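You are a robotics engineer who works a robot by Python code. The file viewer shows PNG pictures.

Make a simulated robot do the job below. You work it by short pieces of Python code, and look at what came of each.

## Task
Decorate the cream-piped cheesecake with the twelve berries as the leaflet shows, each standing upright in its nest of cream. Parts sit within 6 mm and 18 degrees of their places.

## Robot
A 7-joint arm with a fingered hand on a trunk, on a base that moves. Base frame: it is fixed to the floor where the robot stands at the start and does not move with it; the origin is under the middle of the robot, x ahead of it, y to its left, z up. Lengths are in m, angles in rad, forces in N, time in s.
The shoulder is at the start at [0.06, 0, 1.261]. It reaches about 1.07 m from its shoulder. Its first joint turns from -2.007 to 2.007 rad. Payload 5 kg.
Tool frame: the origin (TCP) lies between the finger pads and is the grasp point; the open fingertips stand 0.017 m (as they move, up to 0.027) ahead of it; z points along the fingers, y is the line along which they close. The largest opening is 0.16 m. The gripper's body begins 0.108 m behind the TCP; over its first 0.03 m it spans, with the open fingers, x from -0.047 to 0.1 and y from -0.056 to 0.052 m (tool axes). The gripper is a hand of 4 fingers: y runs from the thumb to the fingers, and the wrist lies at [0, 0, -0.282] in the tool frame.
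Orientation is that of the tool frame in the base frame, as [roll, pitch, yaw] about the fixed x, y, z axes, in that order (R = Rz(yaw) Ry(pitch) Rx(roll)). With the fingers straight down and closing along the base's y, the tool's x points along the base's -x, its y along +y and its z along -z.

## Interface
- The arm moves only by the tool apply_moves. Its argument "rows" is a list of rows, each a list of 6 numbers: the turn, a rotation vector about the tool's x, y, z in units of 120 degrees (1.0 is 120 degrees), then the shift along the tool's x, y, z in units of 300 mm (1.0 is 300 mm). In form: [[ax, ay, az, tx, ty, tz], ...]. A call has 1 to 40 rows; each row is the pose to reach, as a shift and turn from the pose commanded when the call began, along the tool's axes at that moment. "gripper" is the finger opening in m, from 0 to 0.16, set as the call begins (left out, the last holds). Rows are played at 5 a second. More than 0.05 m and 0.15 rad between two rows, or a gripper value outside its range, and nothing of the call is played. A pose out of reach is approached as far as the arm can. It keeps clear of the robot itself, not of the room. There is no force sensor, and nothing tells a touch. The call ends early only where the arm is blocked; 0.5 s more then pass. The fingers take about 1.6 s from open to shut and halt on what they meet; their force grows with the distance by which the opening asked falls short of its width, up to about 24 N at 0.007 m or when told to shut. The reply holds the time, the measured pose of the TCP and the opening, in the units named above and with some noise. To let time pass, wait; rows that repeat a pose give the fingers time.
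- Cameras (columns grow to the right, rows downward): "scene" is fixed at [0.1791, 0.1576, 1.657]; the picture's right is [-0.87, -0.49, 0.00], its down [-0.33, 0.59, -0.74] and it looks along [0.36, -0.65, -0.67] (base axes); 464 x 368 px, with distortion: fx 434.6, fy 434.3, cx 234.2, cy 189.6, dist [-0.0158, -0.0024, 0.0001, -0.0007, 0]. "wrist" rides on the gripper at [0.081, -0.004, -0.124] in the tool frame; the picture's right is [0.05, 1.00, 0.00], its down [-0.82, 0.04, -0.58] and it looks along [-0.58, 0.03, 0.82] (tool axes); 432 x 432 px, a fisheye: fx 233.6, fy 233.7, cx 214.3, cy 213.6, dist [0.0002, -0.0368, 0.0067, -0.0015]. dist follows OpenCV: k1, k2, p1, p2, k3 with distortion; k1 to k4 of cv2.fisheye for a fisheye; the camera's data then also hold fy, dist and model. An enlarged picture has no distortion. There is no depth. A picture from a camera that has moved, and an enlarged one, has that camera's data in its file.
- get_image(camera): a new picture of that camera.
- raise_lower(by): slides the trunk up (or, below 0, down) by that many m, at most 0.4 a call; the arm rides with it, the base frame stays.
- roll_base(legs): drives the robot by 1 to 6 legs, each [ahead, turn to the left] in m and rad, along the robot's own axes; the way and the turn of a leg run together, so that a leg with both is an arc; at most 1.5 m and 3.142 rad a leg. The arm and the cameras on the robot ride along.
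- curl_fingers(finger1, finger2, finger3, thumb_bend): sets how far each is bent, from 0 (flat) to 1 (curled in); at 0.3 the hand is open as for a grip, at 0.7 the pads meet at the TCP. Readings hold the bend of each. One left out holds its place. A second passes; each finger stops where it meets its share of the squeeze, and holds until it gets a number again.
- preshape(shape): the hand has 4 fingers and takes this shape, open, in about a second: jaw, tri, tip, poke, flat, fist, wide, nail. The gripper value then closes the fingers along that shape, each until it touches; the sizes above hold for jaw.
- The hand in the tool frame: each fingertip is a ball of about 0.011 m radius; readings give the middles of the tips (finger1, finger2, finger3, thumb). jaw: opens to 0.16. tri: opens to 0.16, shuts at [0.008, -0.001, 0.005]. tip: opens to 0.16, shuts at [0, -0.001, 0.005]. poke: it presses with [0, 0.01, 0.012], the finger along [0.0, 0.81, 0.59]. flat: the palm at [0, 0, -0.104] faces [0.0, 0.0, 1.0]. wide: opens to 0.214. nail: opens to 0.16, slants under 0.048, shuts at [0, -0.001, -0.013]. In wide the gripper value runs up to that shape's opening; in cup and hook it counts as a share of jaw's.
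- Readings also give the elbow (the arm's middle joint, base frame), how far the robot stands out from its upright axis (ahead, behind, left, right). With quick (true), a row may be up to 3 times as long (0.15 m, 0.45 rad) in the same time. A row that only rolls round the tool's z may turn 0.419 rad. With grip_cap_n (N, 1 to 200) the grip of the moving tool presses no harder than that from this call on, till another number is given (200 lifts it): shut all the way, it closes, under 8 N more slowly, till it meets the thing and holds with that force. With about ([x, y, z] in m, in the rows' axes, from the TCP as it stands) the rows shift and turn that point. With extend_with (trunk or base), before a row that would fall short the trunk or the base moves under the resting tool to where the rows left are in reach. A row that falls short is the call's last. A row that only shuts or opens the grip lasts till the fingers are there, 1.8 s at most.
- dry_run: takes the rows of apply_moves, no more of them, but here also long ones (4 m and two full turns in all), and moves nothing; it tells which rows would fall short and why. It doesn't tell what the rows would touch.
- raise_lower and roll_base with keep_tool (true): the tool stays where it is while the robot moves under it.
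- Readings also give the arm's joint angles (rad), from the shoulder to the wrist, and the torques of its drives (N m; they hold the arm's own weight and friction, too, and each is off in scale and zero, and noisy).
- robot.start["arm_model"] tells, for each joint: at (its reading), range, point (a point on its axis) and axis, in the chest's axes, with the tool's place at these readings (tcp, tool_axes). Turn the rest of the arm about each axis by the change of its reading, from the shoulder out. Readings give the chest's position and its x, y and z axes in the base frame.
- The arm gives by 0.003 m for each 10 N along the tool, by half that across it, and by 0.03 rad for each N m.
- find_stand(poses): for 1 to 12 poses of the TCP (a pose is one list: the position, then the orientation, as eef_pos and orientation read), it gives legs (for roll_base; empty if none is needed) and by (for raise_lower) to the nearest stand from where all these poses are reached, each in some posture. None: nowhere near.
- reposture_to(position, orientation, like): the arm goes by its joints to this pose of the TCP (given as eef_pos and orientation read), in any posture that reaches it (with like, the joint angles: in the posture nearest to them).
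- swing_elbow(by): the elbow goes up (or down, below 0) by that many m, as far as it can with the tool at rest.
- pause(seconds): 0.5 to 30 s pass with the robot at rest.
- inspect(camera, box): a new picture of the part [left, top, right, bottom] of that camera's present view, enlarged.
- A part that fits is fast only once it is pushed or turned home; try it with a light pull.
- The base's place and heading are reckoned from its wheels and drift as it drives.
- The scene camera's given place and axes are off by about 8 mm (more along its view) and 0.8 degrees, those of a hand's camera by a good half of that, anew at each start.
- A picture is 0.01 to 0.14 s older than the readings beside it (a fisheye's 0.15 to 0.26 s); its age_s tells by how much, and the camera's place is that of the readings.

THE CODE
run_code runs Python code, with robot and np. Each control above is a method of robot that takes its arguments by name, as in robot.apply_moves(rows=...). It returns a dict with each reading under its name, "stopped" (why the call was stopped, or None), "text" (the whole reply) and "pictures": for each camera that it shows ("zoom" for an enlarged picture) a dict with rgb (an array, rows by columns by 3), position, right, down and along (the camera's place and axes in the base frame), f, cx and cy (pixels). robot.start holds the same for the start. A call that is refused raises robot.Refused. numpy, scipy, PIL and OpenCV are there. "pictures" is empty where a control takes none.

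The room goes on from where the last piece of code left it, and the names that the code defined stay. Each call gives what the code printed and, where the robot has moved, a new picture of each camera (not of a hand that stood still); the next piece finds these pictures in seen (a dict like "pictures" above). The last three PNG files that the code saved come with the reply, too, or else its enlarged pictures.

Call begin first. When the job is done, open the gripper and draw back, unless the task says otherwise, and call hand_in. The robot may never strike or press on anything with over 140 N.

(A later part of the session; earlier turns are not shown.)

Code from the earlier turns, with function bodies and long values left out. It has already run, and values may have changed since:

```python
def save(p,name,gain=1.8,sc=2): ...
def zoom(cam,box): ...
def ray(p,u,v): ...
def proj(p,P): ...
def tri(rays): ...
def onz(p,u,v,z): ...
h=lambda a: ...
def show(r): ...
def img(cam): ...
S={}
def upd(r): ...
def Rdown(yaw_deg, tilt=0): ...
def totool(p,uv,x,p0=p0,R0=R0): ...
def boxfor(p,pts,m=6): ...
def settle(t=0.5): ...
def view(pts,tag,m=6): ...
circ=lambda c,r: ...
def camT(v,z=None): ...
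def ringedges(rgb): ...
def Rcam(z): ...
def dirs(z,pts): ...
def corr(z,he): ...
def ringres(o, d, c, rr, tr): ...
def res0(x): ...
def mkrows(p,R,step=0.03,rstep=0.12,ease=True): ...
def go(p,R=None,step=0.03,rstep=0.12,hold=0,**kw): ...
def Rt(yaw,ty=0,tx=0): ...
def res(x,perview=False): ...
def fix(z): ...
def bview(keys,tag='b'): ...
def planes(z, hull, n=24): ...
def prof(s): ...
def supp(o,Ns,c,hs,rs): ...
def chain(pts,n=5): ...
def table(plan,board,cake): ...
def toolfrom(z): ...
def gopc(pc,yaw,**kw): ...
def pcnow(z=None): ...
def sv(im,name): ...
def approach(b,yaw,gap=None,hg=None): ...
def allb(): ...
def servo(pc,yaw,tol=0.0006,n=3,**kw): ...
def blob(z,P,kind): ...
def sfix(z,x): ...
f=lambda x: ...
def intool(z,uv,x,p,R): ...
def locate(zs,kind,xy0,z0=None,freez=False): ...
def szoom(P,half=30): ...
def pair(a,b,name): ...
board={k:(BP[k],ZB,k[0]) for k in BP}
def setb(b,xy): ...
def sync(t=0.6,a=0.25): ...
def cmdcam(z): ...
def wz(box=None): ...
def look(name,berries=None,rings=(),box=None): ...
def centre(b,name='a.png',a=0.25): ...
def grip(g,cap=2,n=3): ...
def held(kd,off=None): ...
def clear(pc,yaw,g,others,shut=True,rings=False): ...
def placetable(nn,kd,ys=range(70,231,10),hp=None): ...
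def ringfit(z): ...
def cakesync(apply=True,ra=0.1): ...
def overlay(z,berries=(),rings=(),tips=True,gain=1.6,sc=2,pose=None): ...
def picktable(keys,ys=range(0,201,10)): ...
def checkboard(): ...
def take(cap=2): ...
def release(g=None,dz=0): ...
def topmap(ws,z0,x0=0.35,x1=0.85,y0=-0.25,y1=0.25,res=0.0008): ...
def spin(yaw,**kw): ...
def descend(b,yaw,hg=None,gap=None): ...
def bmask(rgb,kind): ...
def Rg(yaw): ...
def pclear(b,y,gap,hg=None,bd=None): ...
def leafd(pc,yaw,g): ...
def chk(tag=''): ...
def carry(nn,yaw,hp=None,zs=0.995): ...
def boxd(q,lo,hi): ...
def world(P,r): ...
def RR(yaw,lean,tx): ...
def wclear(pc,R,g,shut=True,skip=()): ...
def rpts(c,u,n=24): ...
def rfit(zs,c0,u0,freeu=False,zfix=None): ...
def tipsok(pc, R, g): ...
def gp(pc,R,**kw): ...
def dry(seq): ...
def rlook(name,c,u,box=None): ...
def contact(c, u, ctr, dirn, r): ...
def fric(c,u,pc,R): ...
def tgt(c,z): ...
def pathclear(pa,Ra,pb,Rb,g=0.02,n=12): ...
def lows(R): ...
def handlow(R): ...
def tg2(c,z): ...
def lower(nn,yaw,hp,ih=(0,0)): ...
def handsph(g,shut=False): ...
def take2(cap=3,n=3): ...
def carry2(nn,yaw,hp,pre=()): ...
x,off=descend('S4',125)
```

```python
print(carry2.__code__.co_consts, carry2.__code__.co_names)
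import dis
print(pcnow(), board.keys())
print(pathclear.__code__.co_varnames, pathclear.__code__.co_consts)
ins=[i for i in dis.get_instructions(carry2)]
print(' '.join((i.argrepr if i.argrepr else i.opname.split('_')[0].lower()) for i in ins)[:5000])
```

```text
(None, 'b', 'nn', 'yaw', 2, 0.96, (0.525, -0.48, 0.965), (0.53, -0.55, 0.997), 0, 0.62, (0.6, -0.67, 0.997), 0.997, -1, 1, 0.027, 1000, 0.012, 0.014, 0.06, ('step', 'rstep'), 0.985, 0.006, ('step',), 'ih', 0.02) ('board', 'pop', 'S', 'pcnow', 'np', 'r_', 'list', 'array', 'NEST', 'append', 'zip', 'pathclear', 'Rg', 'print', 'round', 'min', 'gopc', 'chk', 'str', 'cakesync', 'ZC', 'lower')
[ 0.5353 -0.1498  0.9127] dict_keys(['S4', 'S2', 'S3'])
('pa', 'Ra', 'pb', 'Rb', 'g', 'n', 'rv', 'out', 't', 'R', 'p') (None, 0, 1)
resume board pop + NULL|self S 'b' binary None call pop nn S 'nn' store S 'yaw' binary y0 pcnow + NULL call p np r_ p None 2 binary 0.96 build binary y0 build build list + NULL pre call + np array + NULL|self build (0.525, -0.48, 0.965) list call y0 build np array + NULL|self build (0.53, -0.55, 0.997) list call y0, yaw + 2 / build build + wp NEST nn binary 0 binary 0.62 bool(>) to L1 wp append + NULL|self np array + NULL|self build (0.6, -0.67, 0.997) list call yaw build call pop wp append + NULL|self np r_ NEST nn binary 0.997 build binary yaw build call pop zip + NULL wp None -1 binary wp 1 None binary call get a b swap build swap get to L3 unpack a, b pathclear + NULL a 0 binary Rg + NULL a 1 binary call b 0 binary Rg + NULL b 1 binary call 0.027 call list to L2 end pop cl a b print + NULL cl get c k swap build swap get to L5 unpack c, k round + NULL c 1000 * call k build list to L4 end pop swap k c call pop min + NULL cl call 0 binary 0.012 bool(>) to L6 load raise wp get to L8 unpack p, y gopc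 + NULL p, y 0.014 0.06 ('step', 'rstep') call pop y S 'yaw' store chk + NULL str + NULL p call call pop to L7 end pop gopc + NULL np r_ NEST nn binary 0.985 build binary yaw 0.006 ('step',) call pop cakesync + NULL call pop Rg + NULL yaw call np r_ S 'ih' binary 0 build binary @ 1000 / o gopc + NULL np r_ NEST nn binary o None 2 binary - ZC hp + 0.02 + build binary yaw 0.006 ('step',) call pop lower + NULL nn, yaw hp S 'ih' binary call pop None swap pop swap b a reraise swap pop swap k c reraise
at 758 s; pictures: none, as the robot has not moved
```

```python
S['ih']=S['ih']+np.array([0.4,-0.3])
carry2('S_left',120,0.0204,pre=[(np.array([0.533,-0.16,0.970]),125),(np.array([0.525,-0.33,0.970]),125)])
print(pcnow())
```

```text
[(53, 'S3'), (31, 'S3'), (39, 'S2'), (48, 'cake'), (22, 'leaf')]
cake fit mm [-1.  -0.3  0.9] mrad [-1.3 -0.2 -2.1] res 0.20 958 11 reading [-1.1  0.8  0.6]
cake fit mm [ 0.1 -0.7  0. ] mrad [-1.3 -0.3 -1.6] res 0.18 877 10 reading [0.4 0.2 0. ]
cake fit mm [ 0.3  0.8 -0.2] mrad [-4.7 -0.2 -1.5] res 0.21 755 9 reading [ 1.5  2.2 -1.1]
cake fit mm [ 0.3 -0.5 -0.1] mrad [-0.3 -0.3 -2.1] res 0.20 764 9 reading [ 1.4  0.3 -2.8]
berry at [ 0.3 -0.5 20.2] gap 0.0235
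[ 0.6032 -0.5899  0.9515]
at 780 s; pictures: scene, wrist, c.png
```

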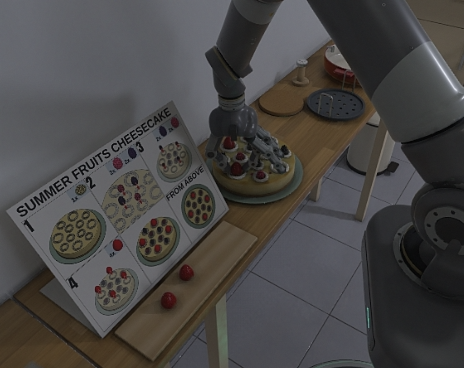

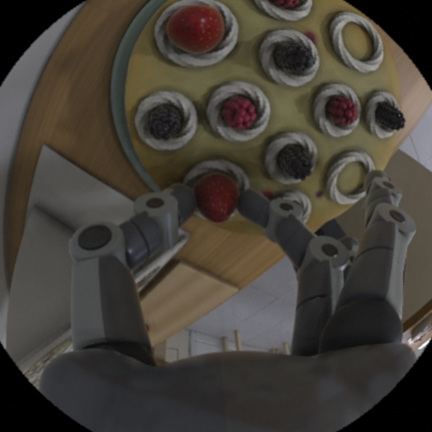

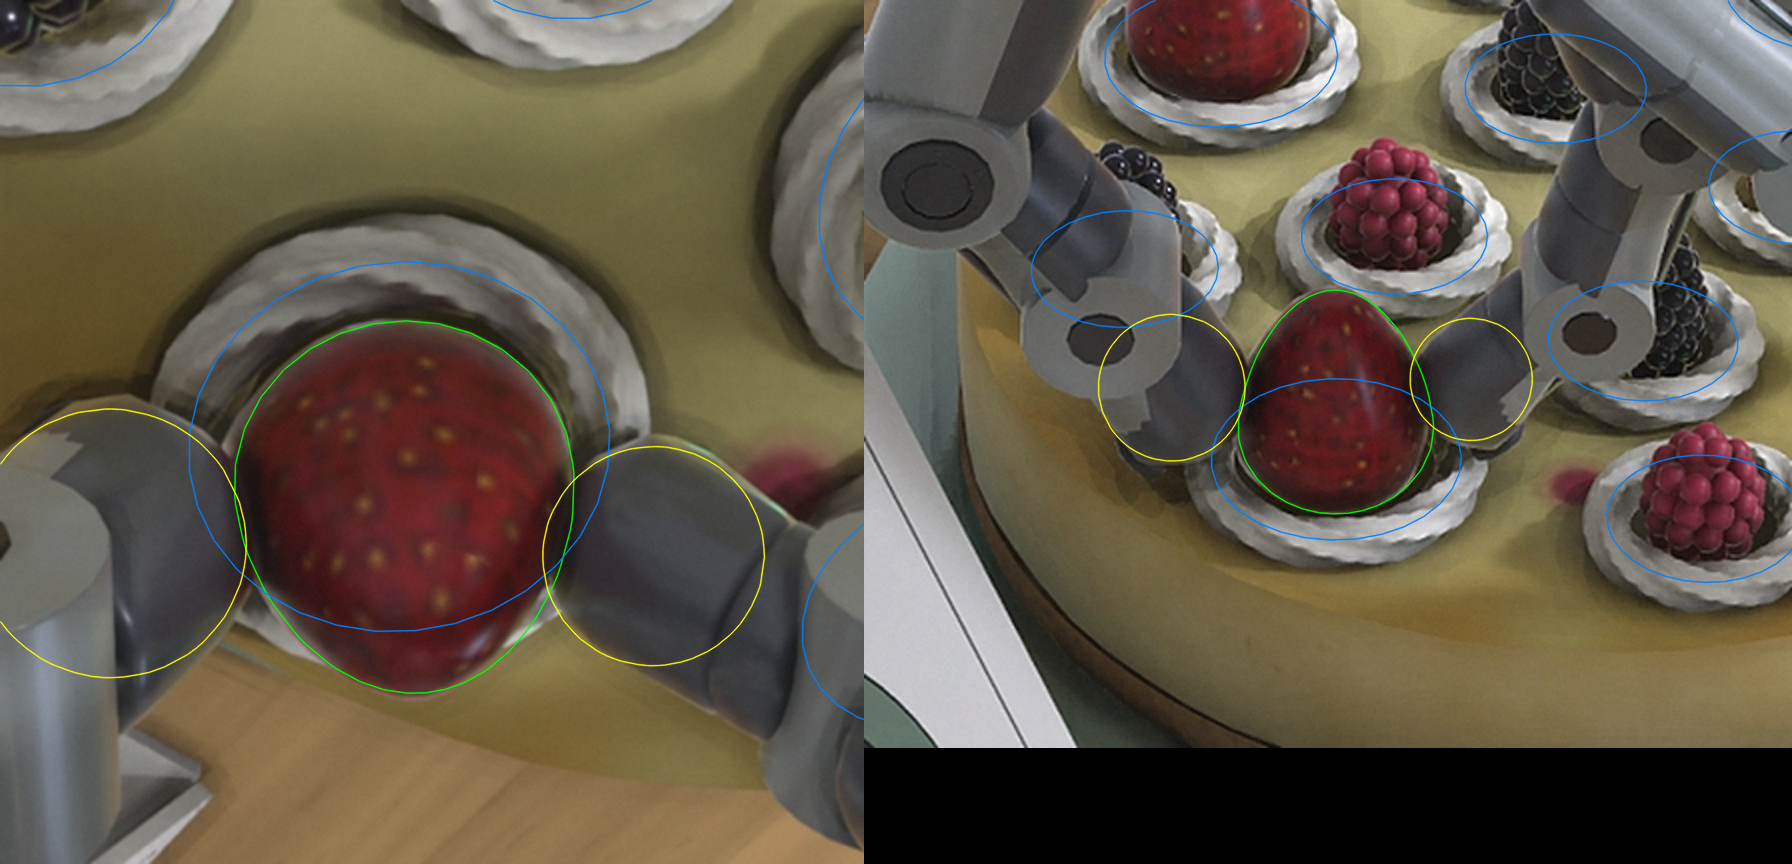

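```python
release(0.034)
picktable(['S3','S2'])
```

```text
cake fit mm [-0.5  0.   0.2] mrad [-0.3 -0.2 -2. ] res 0.20 1007 11 reading [-0.5  0.8 -0.4]
placed S_left [ 0.4 -0.1] 0.32905328116020255
S3 0:6S2 10:6S2 20:5S2 30:10S2 40:18S2 50:16le 60:12le 70:10le 80:10le 90:10le 100:10le 110:12le 120:17le 130:23le 140:28S2 150:20S2 160:11S2 170:5S2 180:4S2 190:4S2 200:-9le
S2 0:4S3 10:4S3 20:5S3 30:11S3 40:10le 50:4le 60:0le 70:0le 80:-1le 90:-1le 100:0le 110:0le 120:5le 130:11le 140:17le 150:18S3 160:10S3 170:5S3 180:6S3 190:-7le 200:-12le
at 786 s; pictures: scene, wrist, a.png
```

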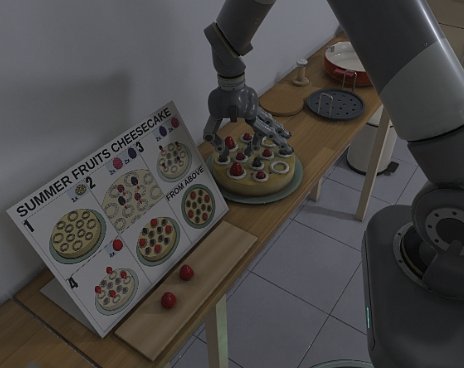

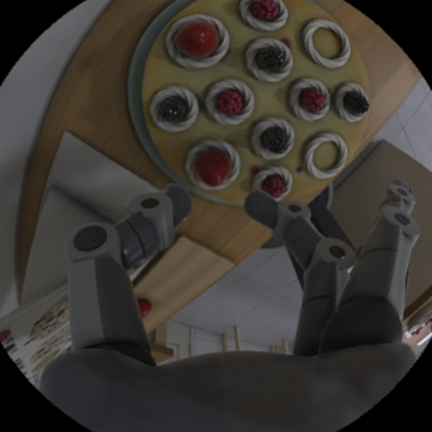

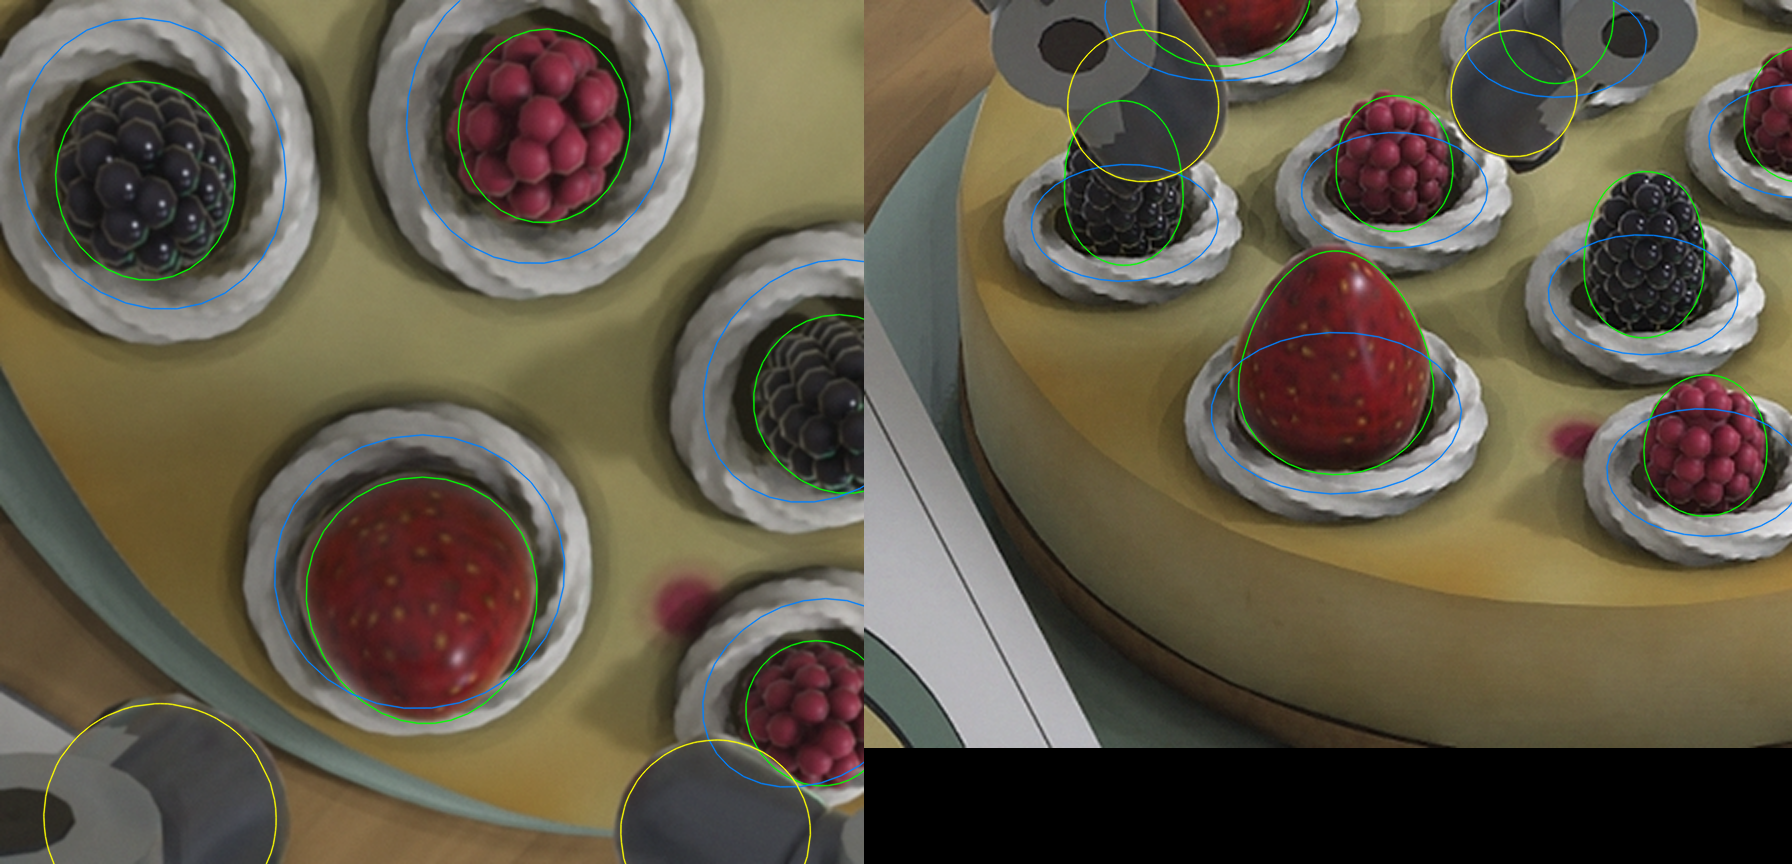

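```python
x,off=descend('S3',137)
print(x,off)
```

```text
hover [-0.4  0.7 -1.5] [ 0.5  0.7 -1.1] located [ 0.552  -0.2108  0.0003] 0.3301967030844795 was [ 0.5521 -0.2101] q [-0.096, 0.581, -0.157, 2.082, -0.038, 0.616, 2.372]
mid [ 0.5  1.1 -1.1] [ 1.1 -0.1 -1.2] [ 0.5519 -0.2105 -0.    ] 0.36437819371937974
down [0.9 1.  0. ] [ 0.4  1.  -0.8] h 19.2 berry in tool (mm) [-1.2  0.6  0. ] 0.36490593543346966 gap 0.0451 [[0.0, 0.0329, 0.0055], [0.0003, -0.0347, 0.0041]]
down [0.4 0.8 0. ] [-0.4  1.1 -0.8] h 19.2 berry in tool (mm) [ 0.6 -0.1 -0. ] 0.3580109869311091 gap 0.0451 [[0.0, 0.0329, 0.0055], [0.0003, -0.0347, 0.0041]]
[ 0.5514 -0.21   -0.0001] [ 0.0006 -0.0001 -0.    ]
at 799 s; pictures: scene, wrist, b.png, a.png
```

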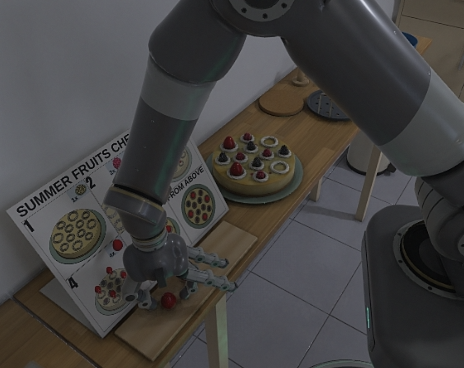

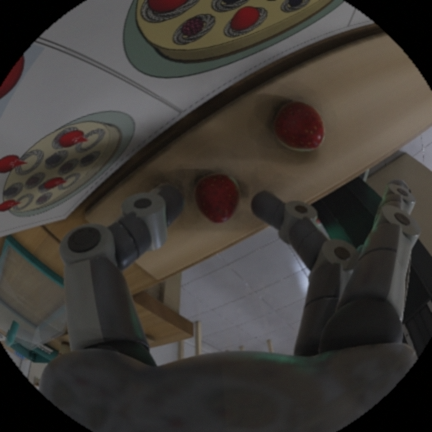

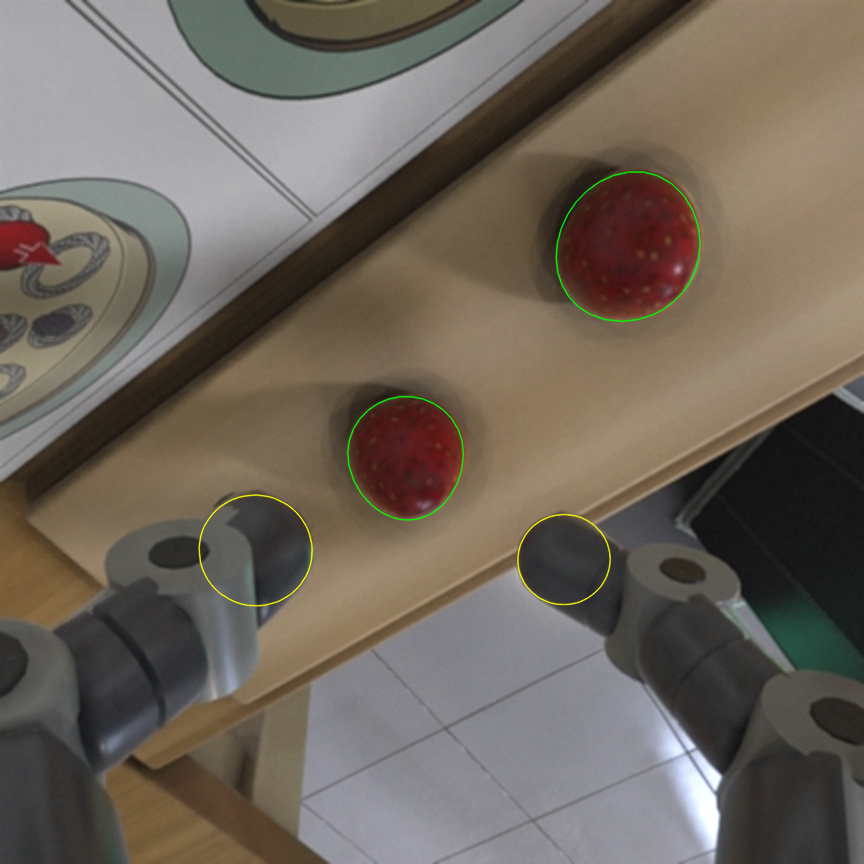

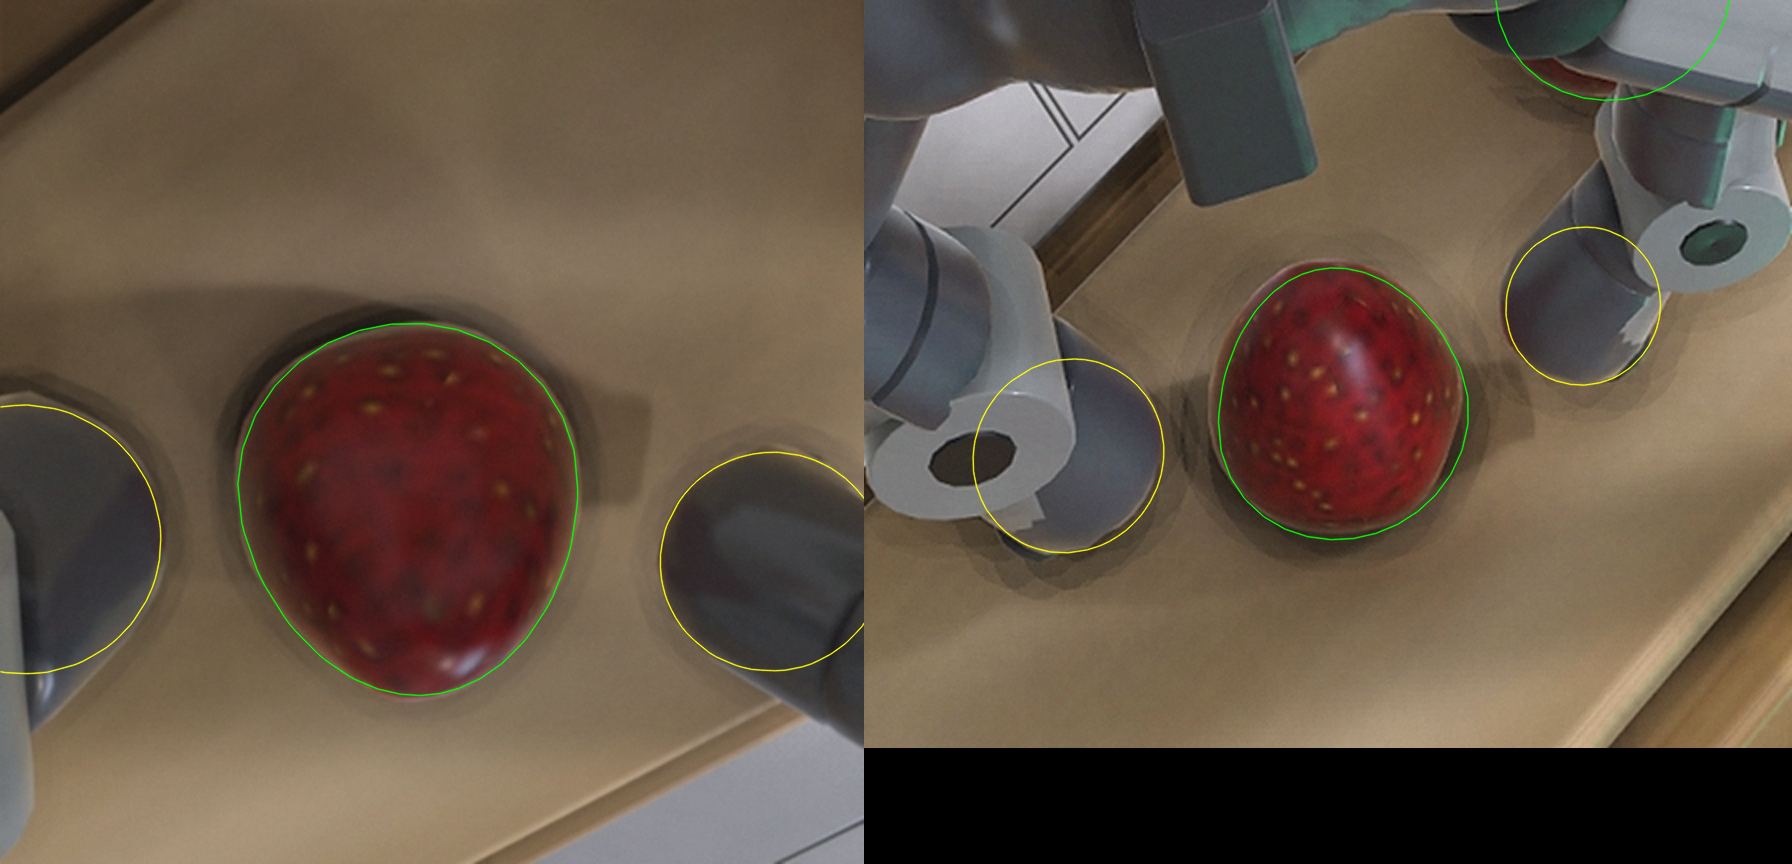

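```python
take2()
print(S['ih'])
```

```text
0.0254 0.0239 [ 0.77 -0.77 -0.04] 0.77
0.0254 0.0239 [ 0.78 -0.82 -0.04] 0.72
0.0254 0.0239 [ 0.78 -0.81 -0.04] 0.74
[ 0.7831 -0.8136]
at 809 s; pictures: scene, wrist, a.png
```

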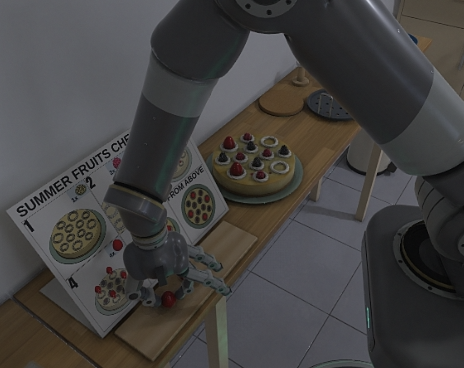

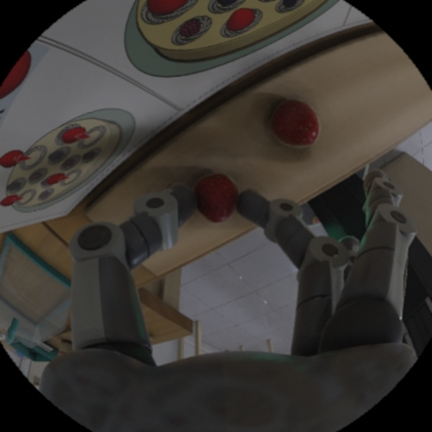

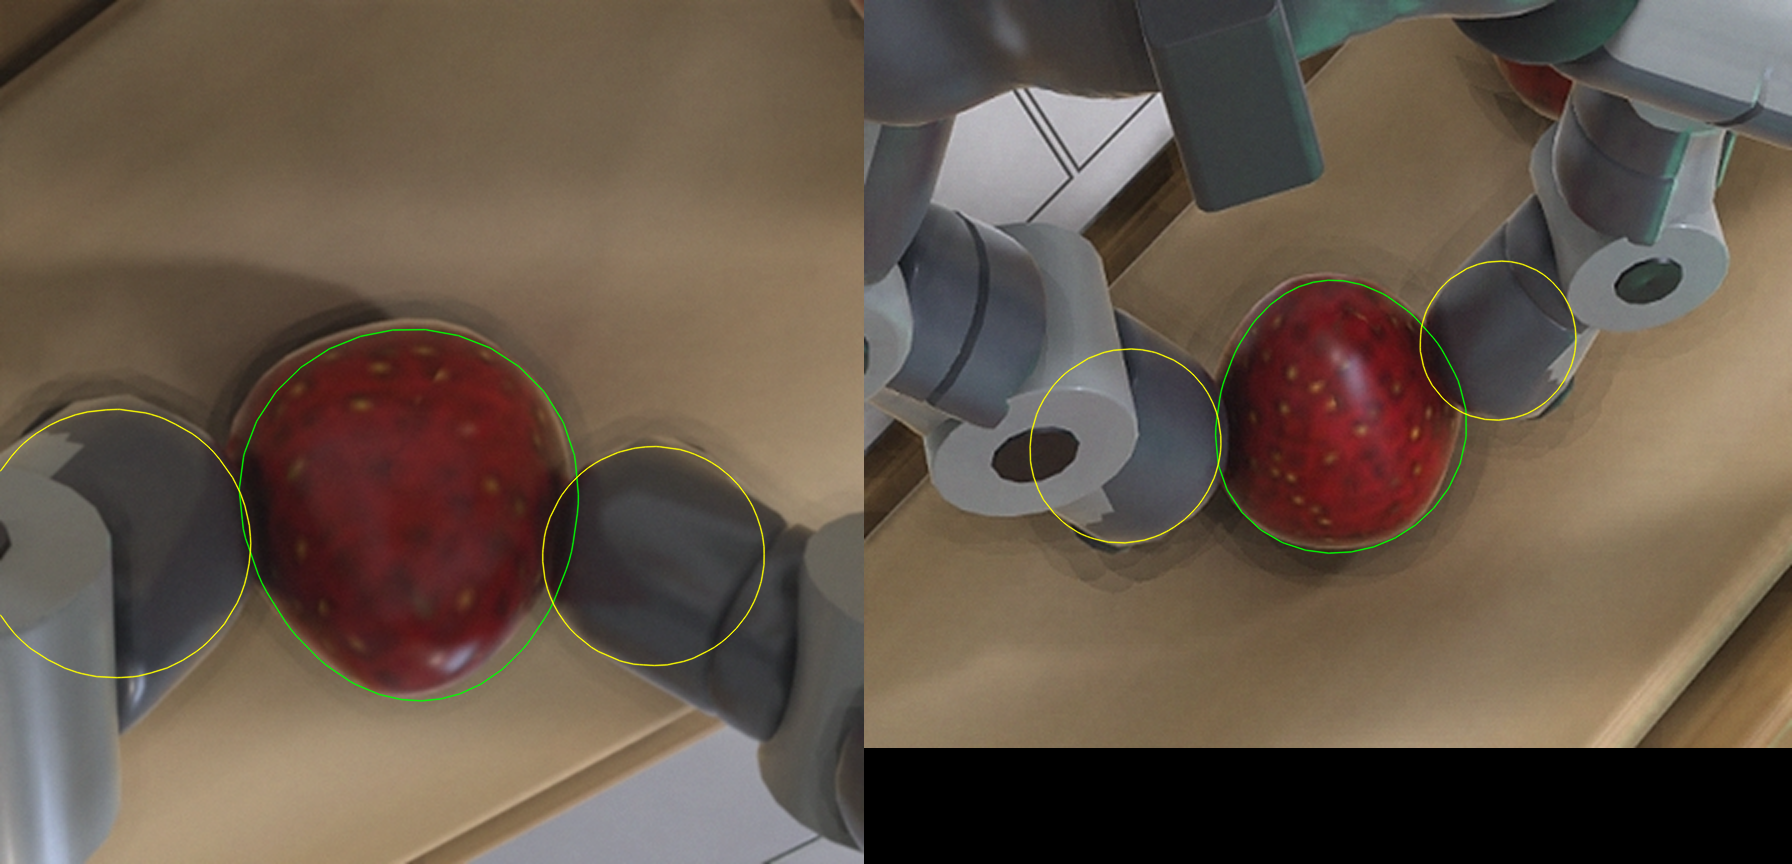

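```python
S['ih']=S['ih']+np.array([0.2,-0.1])
carry2('S_right',120,0.0204,pre=[(np.array([0.545,-0.215,0.970]),137),(np.array([0.525,-0.33,0.970]),137)])
print(pcnow())
```

```text
[(55, 'S2'), (31, 'S2'), (39, 'S2'), (45, 'cake'), (24, 'i_fl')]
cake fit mm [-1.8 -1.7  0.1] mrad [10.9  0.6 -0.4] res 0.21 638 12 reading [-0.6 -1.4  0.2]
cake fit mm [ 0.6  0.2 -0.3] mrad [10.3  0.6 -0.3] res 0.20 585 10 reading [ 1.3  1.9 -1.2]
cake fit mm [-0.4  0.3  0.6] mrad [ 9.7  0.1 -0.4] res 0.19 528 9 reading [1.4 0.4 0.4]
cake fit mm [-0.5 -0.2  0.1] mrad [ 7.5  0.1 -0.6] res 0.21 523 10 reading [ 0.4  0.6 -0.3]
berry at [-0.5 -0.2 20.5] gap 0.024
[ 0.5856 -0.7481  0.9517]
at 832 s; pictures: scene, wrist, c.png
```

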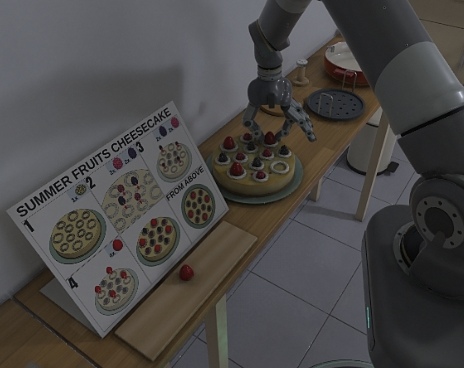

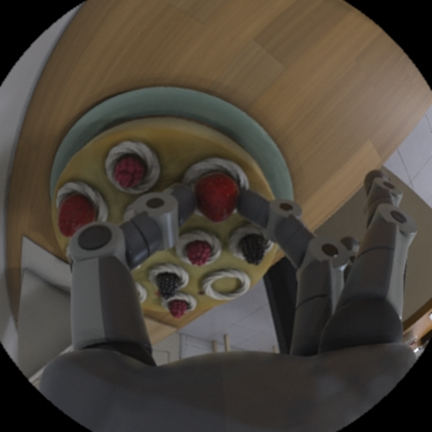

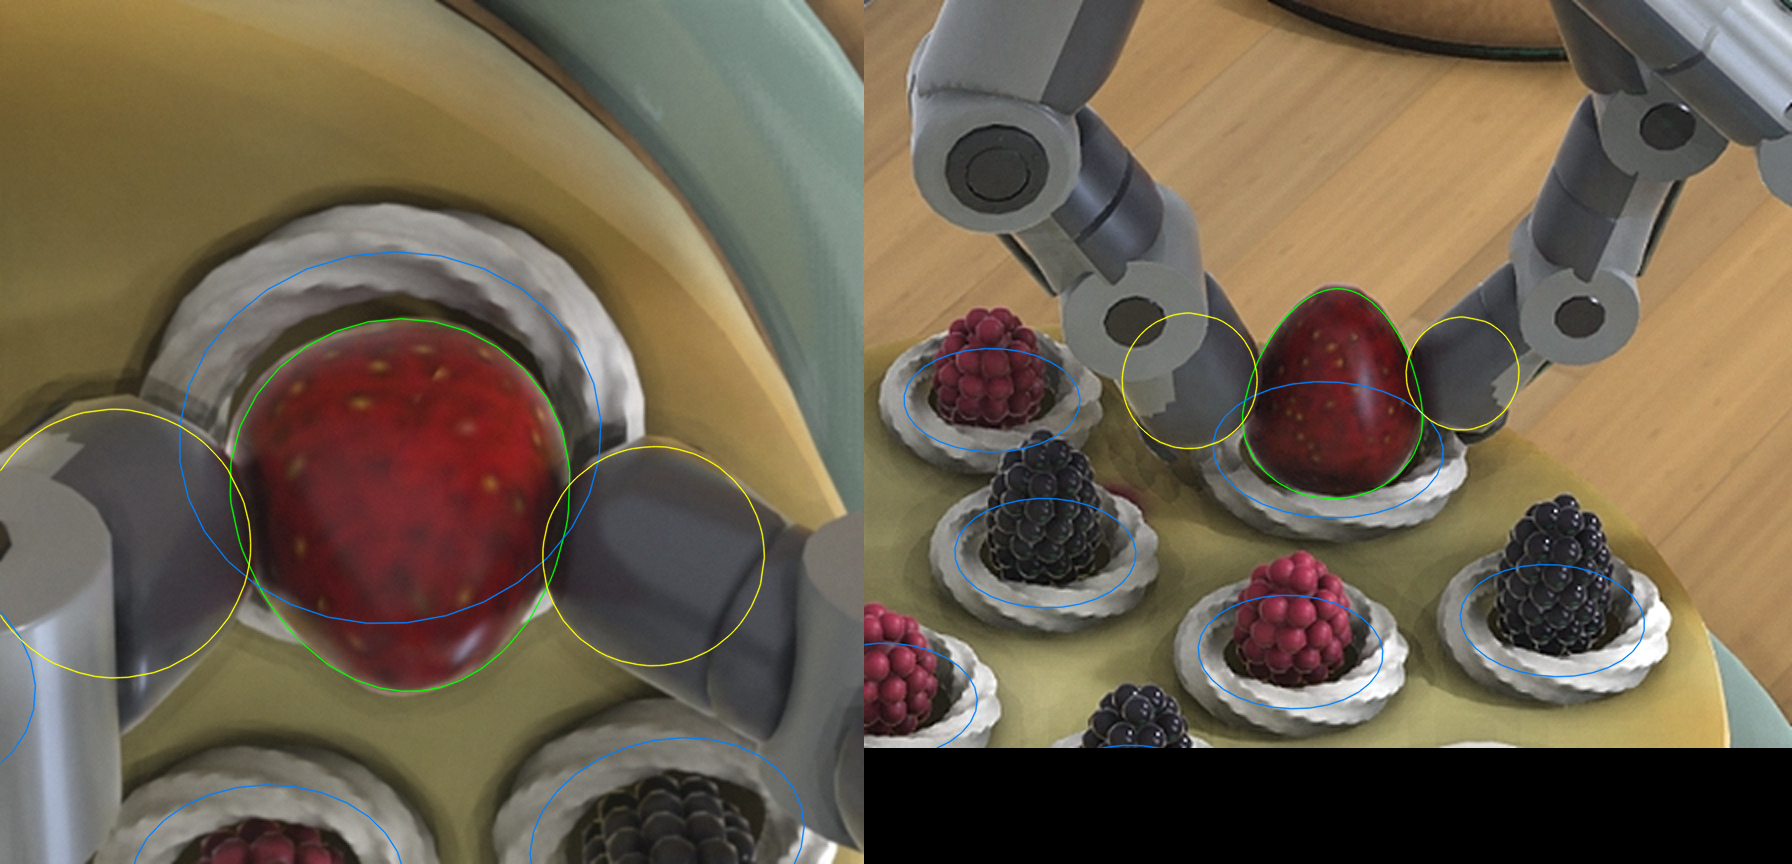

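```python
release(0.034)
picktable(['S2'])
placetable('S_front','S',range(110,181,5))
```

```text
cake fit mm [ 1.4  0.5 -0.5] mrad [ 1.2 -0.7 -0.3] res 0.21 694 12 reading [ 2.1  0.8 -1.2]
placed S_right [-0.7 -0.5] 0.3344407648906756
S2 0:28le 10:26le 20:21le 30:16le 40:10le 50:4le 60:0le 70:0le 80:-1le 90:-1le 100:0le 110:0le 120:5le 130:11le 140:17le 150:18le 160:17le 170:18le 180:8le 190:-7le 200:-12le
S_front own ring 0.2 110:3/4.4 115:4/4.6 120:5/4.6 125:4/4.9 130:6/5.8 135:8/7.2 140:11/7.0 145:9/6.5 150:9/6.1 155:8/6.0 160:9/6.2 165:10/6.7 170:10/7.1 175:7/8.0 180:5/9.3
at 838 s; pictures: scene, wrist, a.png
```

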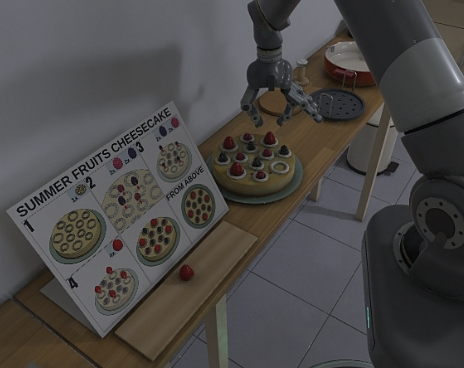

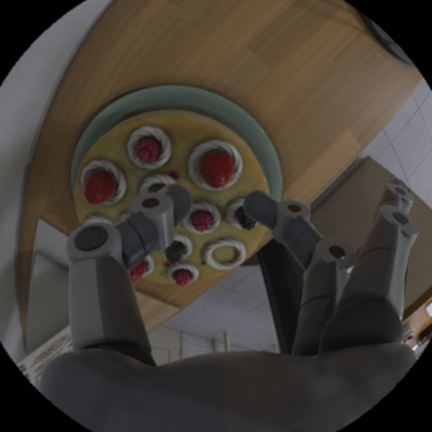

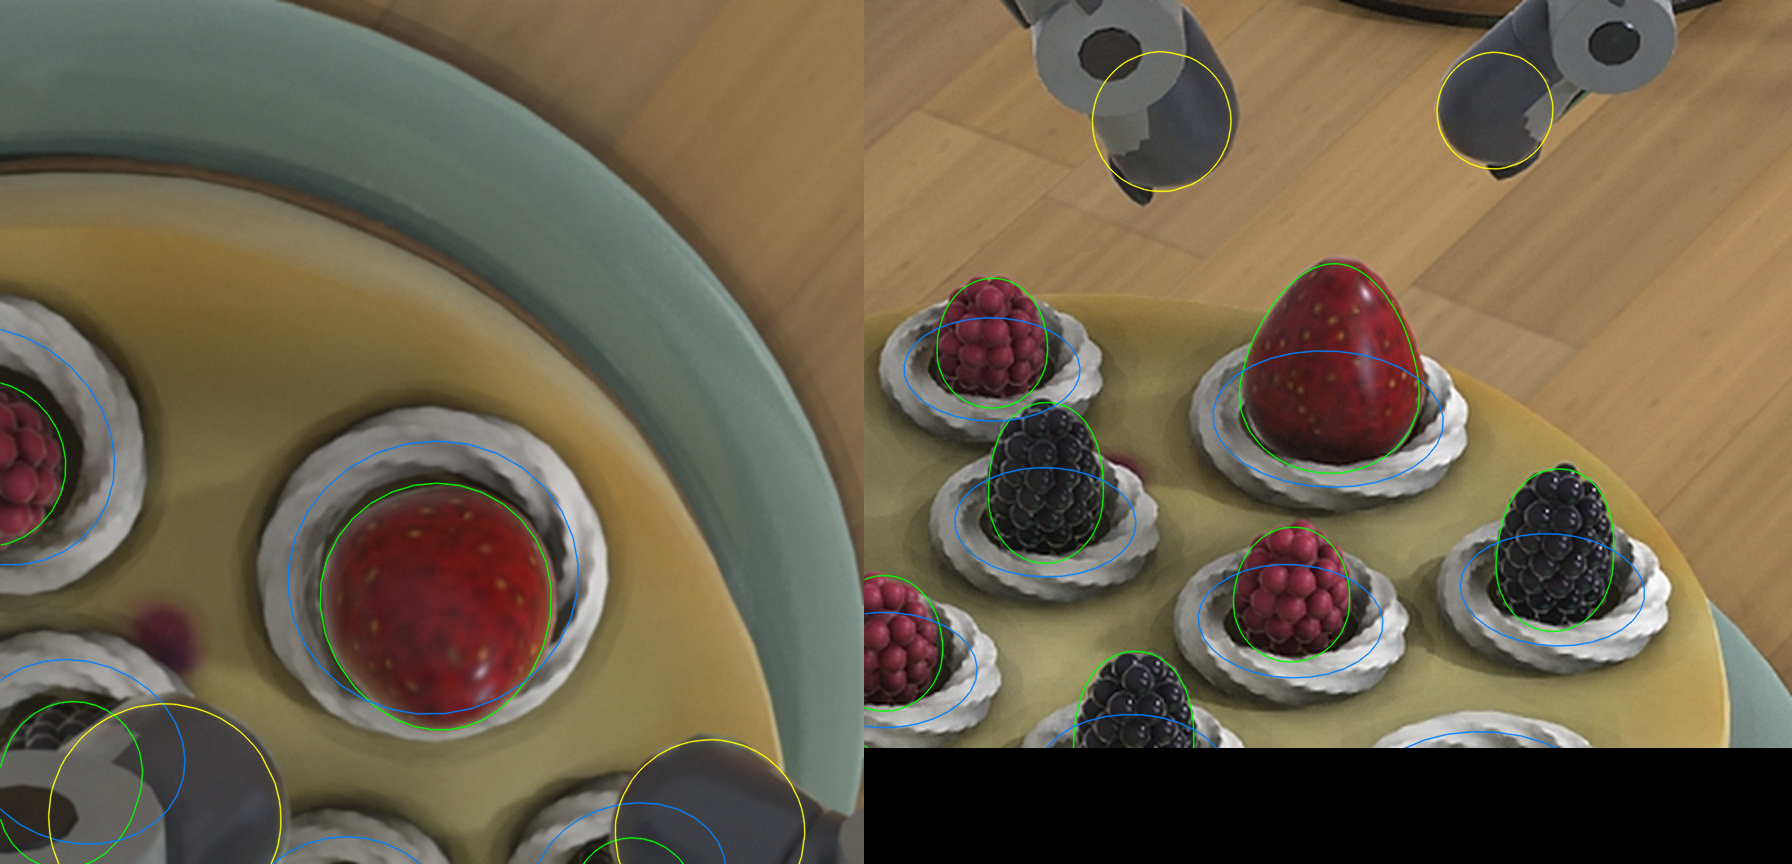

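```python
ins=[i for i in dis.get_instructions(descend)]
print(' '.join((i.argrepr if i.argrepr else i.opname.split('_')[0].lower()) for i in ins)[:2500])
b=board['S2'][0]
for yw in (140,145,150):
    print(yw,pathclear(pcnow(),Rg(120),np.array([0.53,-0.55,1.0]),Rg(120),0.045),
      pathclear(np.array([0.53,-0.55,1.0]),Rg(120),np.r_[b,0.985],Rg(yw),0.045),
      pathclear(np.r_[b,0.985],Rg(yw),np.r_[b,0.95],Rg(yw),0.045))
```

```text
resume b 0 binary kd, hg copy to to L1 pop HG kd binary hg, gap copy to to L2 pop GO kd binary gap, hg S 'hg' store b S 'b' store pcnow + NULL call p p 2 binary ZS 0.01 - bool(<) to L3 gopc + NULL np r_ p None 2 binary ZS build binary S 'yaw' binary call pop abs + NULL yaw S 'yaw' binary - call 60 bool(>) to L4 spin + NULL yaw, gap ('gripper',) call pop to L5 p 1 binary -0.52 bool(<) to L5 p 0 binary 0.56 bool(>) to L5 gopc + NULL np r_ 0.53 -0.55 ZS build binary S 'yaw' binary yaw + 2 / gap ('gripper',) call pop gopc + NULL np r_ BP b binary 0.025 0 build - 0.985 build binary yaw, gap 2 ('gripper', 'grip_cap_n') call pop yaw S 'yaw' store sync + NULL 0.4 ('a',) call pop gopc + NULL np r_ BP b binary 0.95 build binary yaw 0.02 ('step',) call pop sync + NULL 0.4 ('a',) call unpack w, d dr wz + NULL call z locate + NULL z build kd BP b binary call unpack x, e print + NULL 'hover' d, dr 'located' x, e 'was' BP b binary 'q' S 'r' binary 'joint angles' binary call pop wz + NULL build (110, 70, 330, 290) list call zz sv + NULL overlay + NULL zz allb + NULL call call 'b.png' call pop x to L6 e 0.7 bool(<) to L6 np linalg norm + NULL|self x None 2 binary BP b binary - call 0.004 bool(<) to L7 load 'berry moved' call raise setb + NULL b, x call pop gopc + NULL np r_ BP b binary ZB hg + 0.007 + build binary yaw 0.01 ('step',) call pop sync + NULL 0.3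 ('a',) call unpack w, d dr wz + NULL call z locate + NULL z build kd BP b binary call unpack x, e print + NULL 'mid' d, dr x, e call pop x to L8 e 0.7 bool(<) to L8 np linalg norm + NULL|self x None 2 binary BP b binary - call 0.003 bool(<) to L8 setb + NULL b, x call pop gopc + NULL np r_ BP b binary ZB hg + build binary yaw 0.004 ('step',) call pop centre + NULL b call unpack x, off off to L11 0.0005 np linalg norm + NULL|self off call swap copy bool(<) to L9 0.003 bool(<) to L11 to L10 pop x, off build return gopc + NULL np r_ BP b binary ZB hg + build binary yaw call pop centre + NULL b 0.15 ('a',) call unpack x, off x, off build return
140 (np.float64(0.02485925432394259), 'S_left') (np.float64(0.0499733765548208), 'S2') (np.float64(0.02732993735758045), 'S2')
145 (np.float64(0.02485925432394259), 'S_left') (np.float64(0.049414948560980464), 'S2') (np.float64(0.027329937357580457), 'S2')
150 (np.float64(0.02485925432394259), 'S_left') (np.float64(0.048927247051783126), 'S2') (np.float64(0.02732993735758045), 'S2')
at 838 s; pictures: none, as the robot has not moved
```

```python
x,off=descend('S2',145)
print(x,off)
```

```text
hover [ 0.4  0.3 -1.1] [-3.5  0.7 -3.6] located [ 0.5582 -0.2835  0.0001] 0.2056012794335682 was [ 0.5584 -0.284 ] q [0.077, 0.564, -0.14, 2.115, -0.079, 0.585, 2.121]
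mid [0.4 0.7 0.5] [-3.6  1.1 -2.2] [ 0.558  -0.2832 -0.0001] 0.3036401072213716
down [ 0.9 -0.4  0.1] [-2.4 -0.1 -2.2] h 19.2 berry in tool (mm) [-0.2  0.1  0. ] 0.3156262487436512 gap 0.0447 [[0.0003, 0.0326, 0.006], [0.0002, -0.0346, 0.0034]]
[ 0.558  -0.2832 -0.    ] [-0.0002  0.0001  0.    ]
at 850 s; pictures: scene, wrist, b.png, a.png
```

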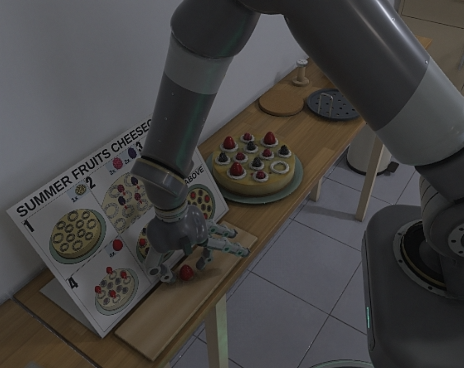

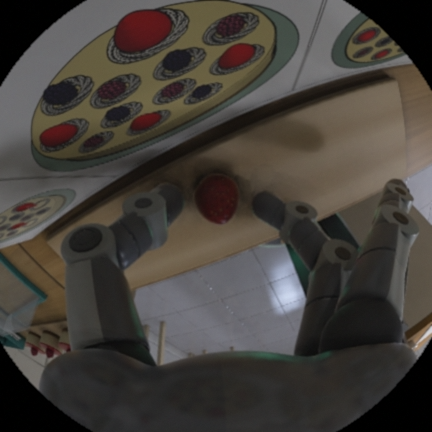

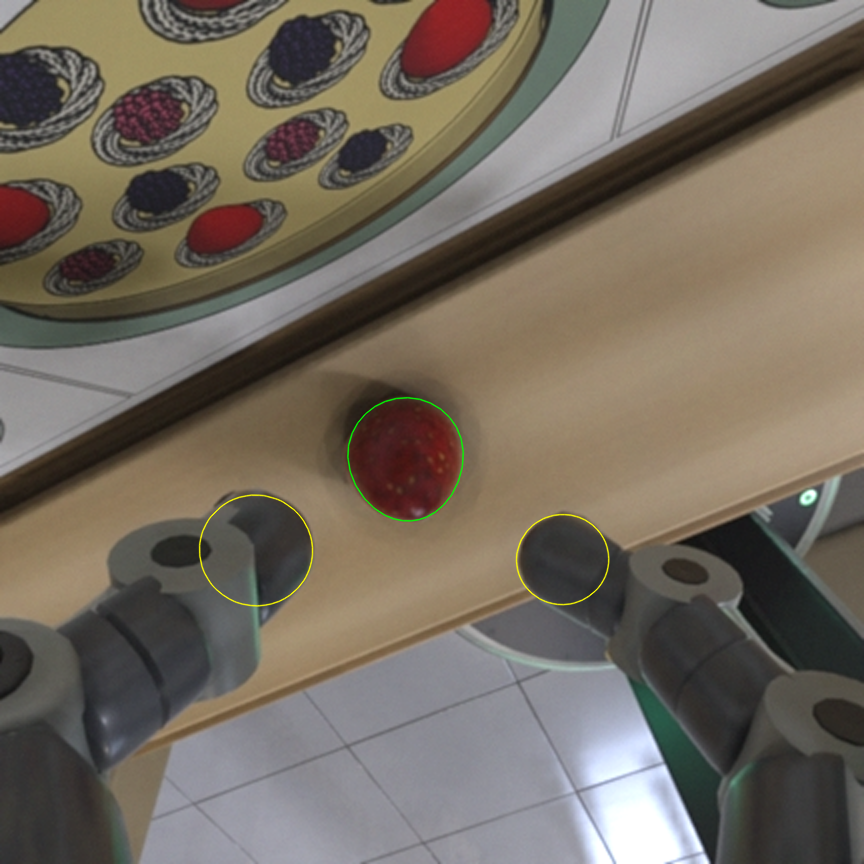

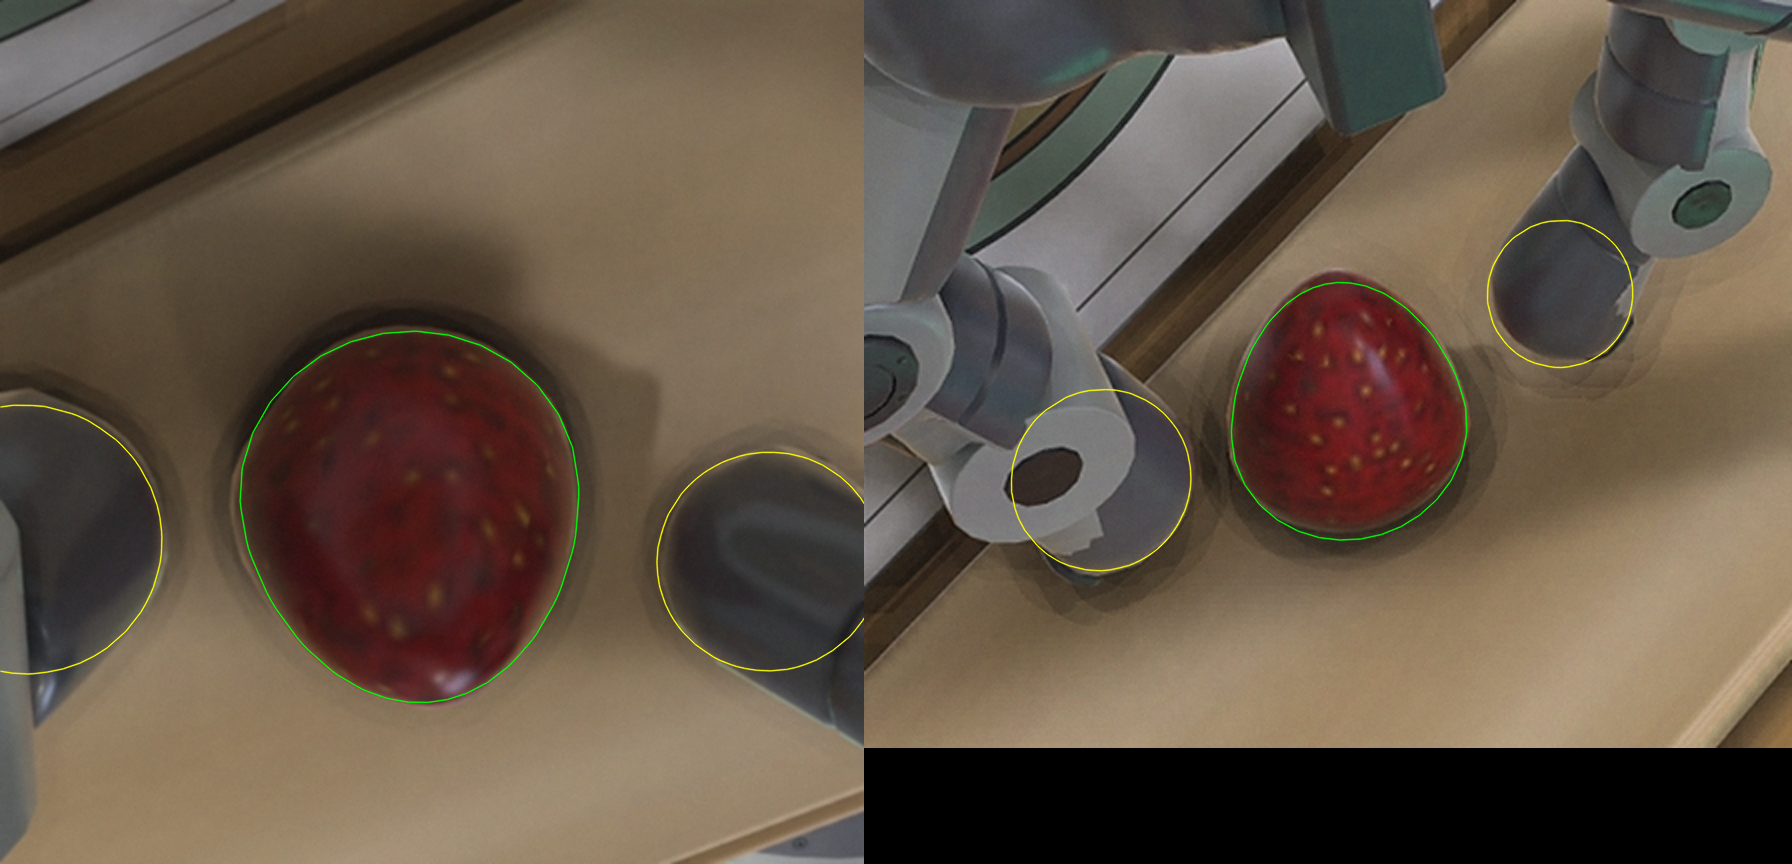

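```python
take2()
print(S['ih'])
```

```text
0.0255 0.0255 [-0.31  1.81  0.1 ] 0.41
0.0255 0.0255 [-0.27  1.81  0.09] 0.29
0.0255 0.0255 [-0.24  1.64  0.09] 0.32
[-0.2381  1.6425]
at 860 s; pictures: scene, wrist, a.png
```

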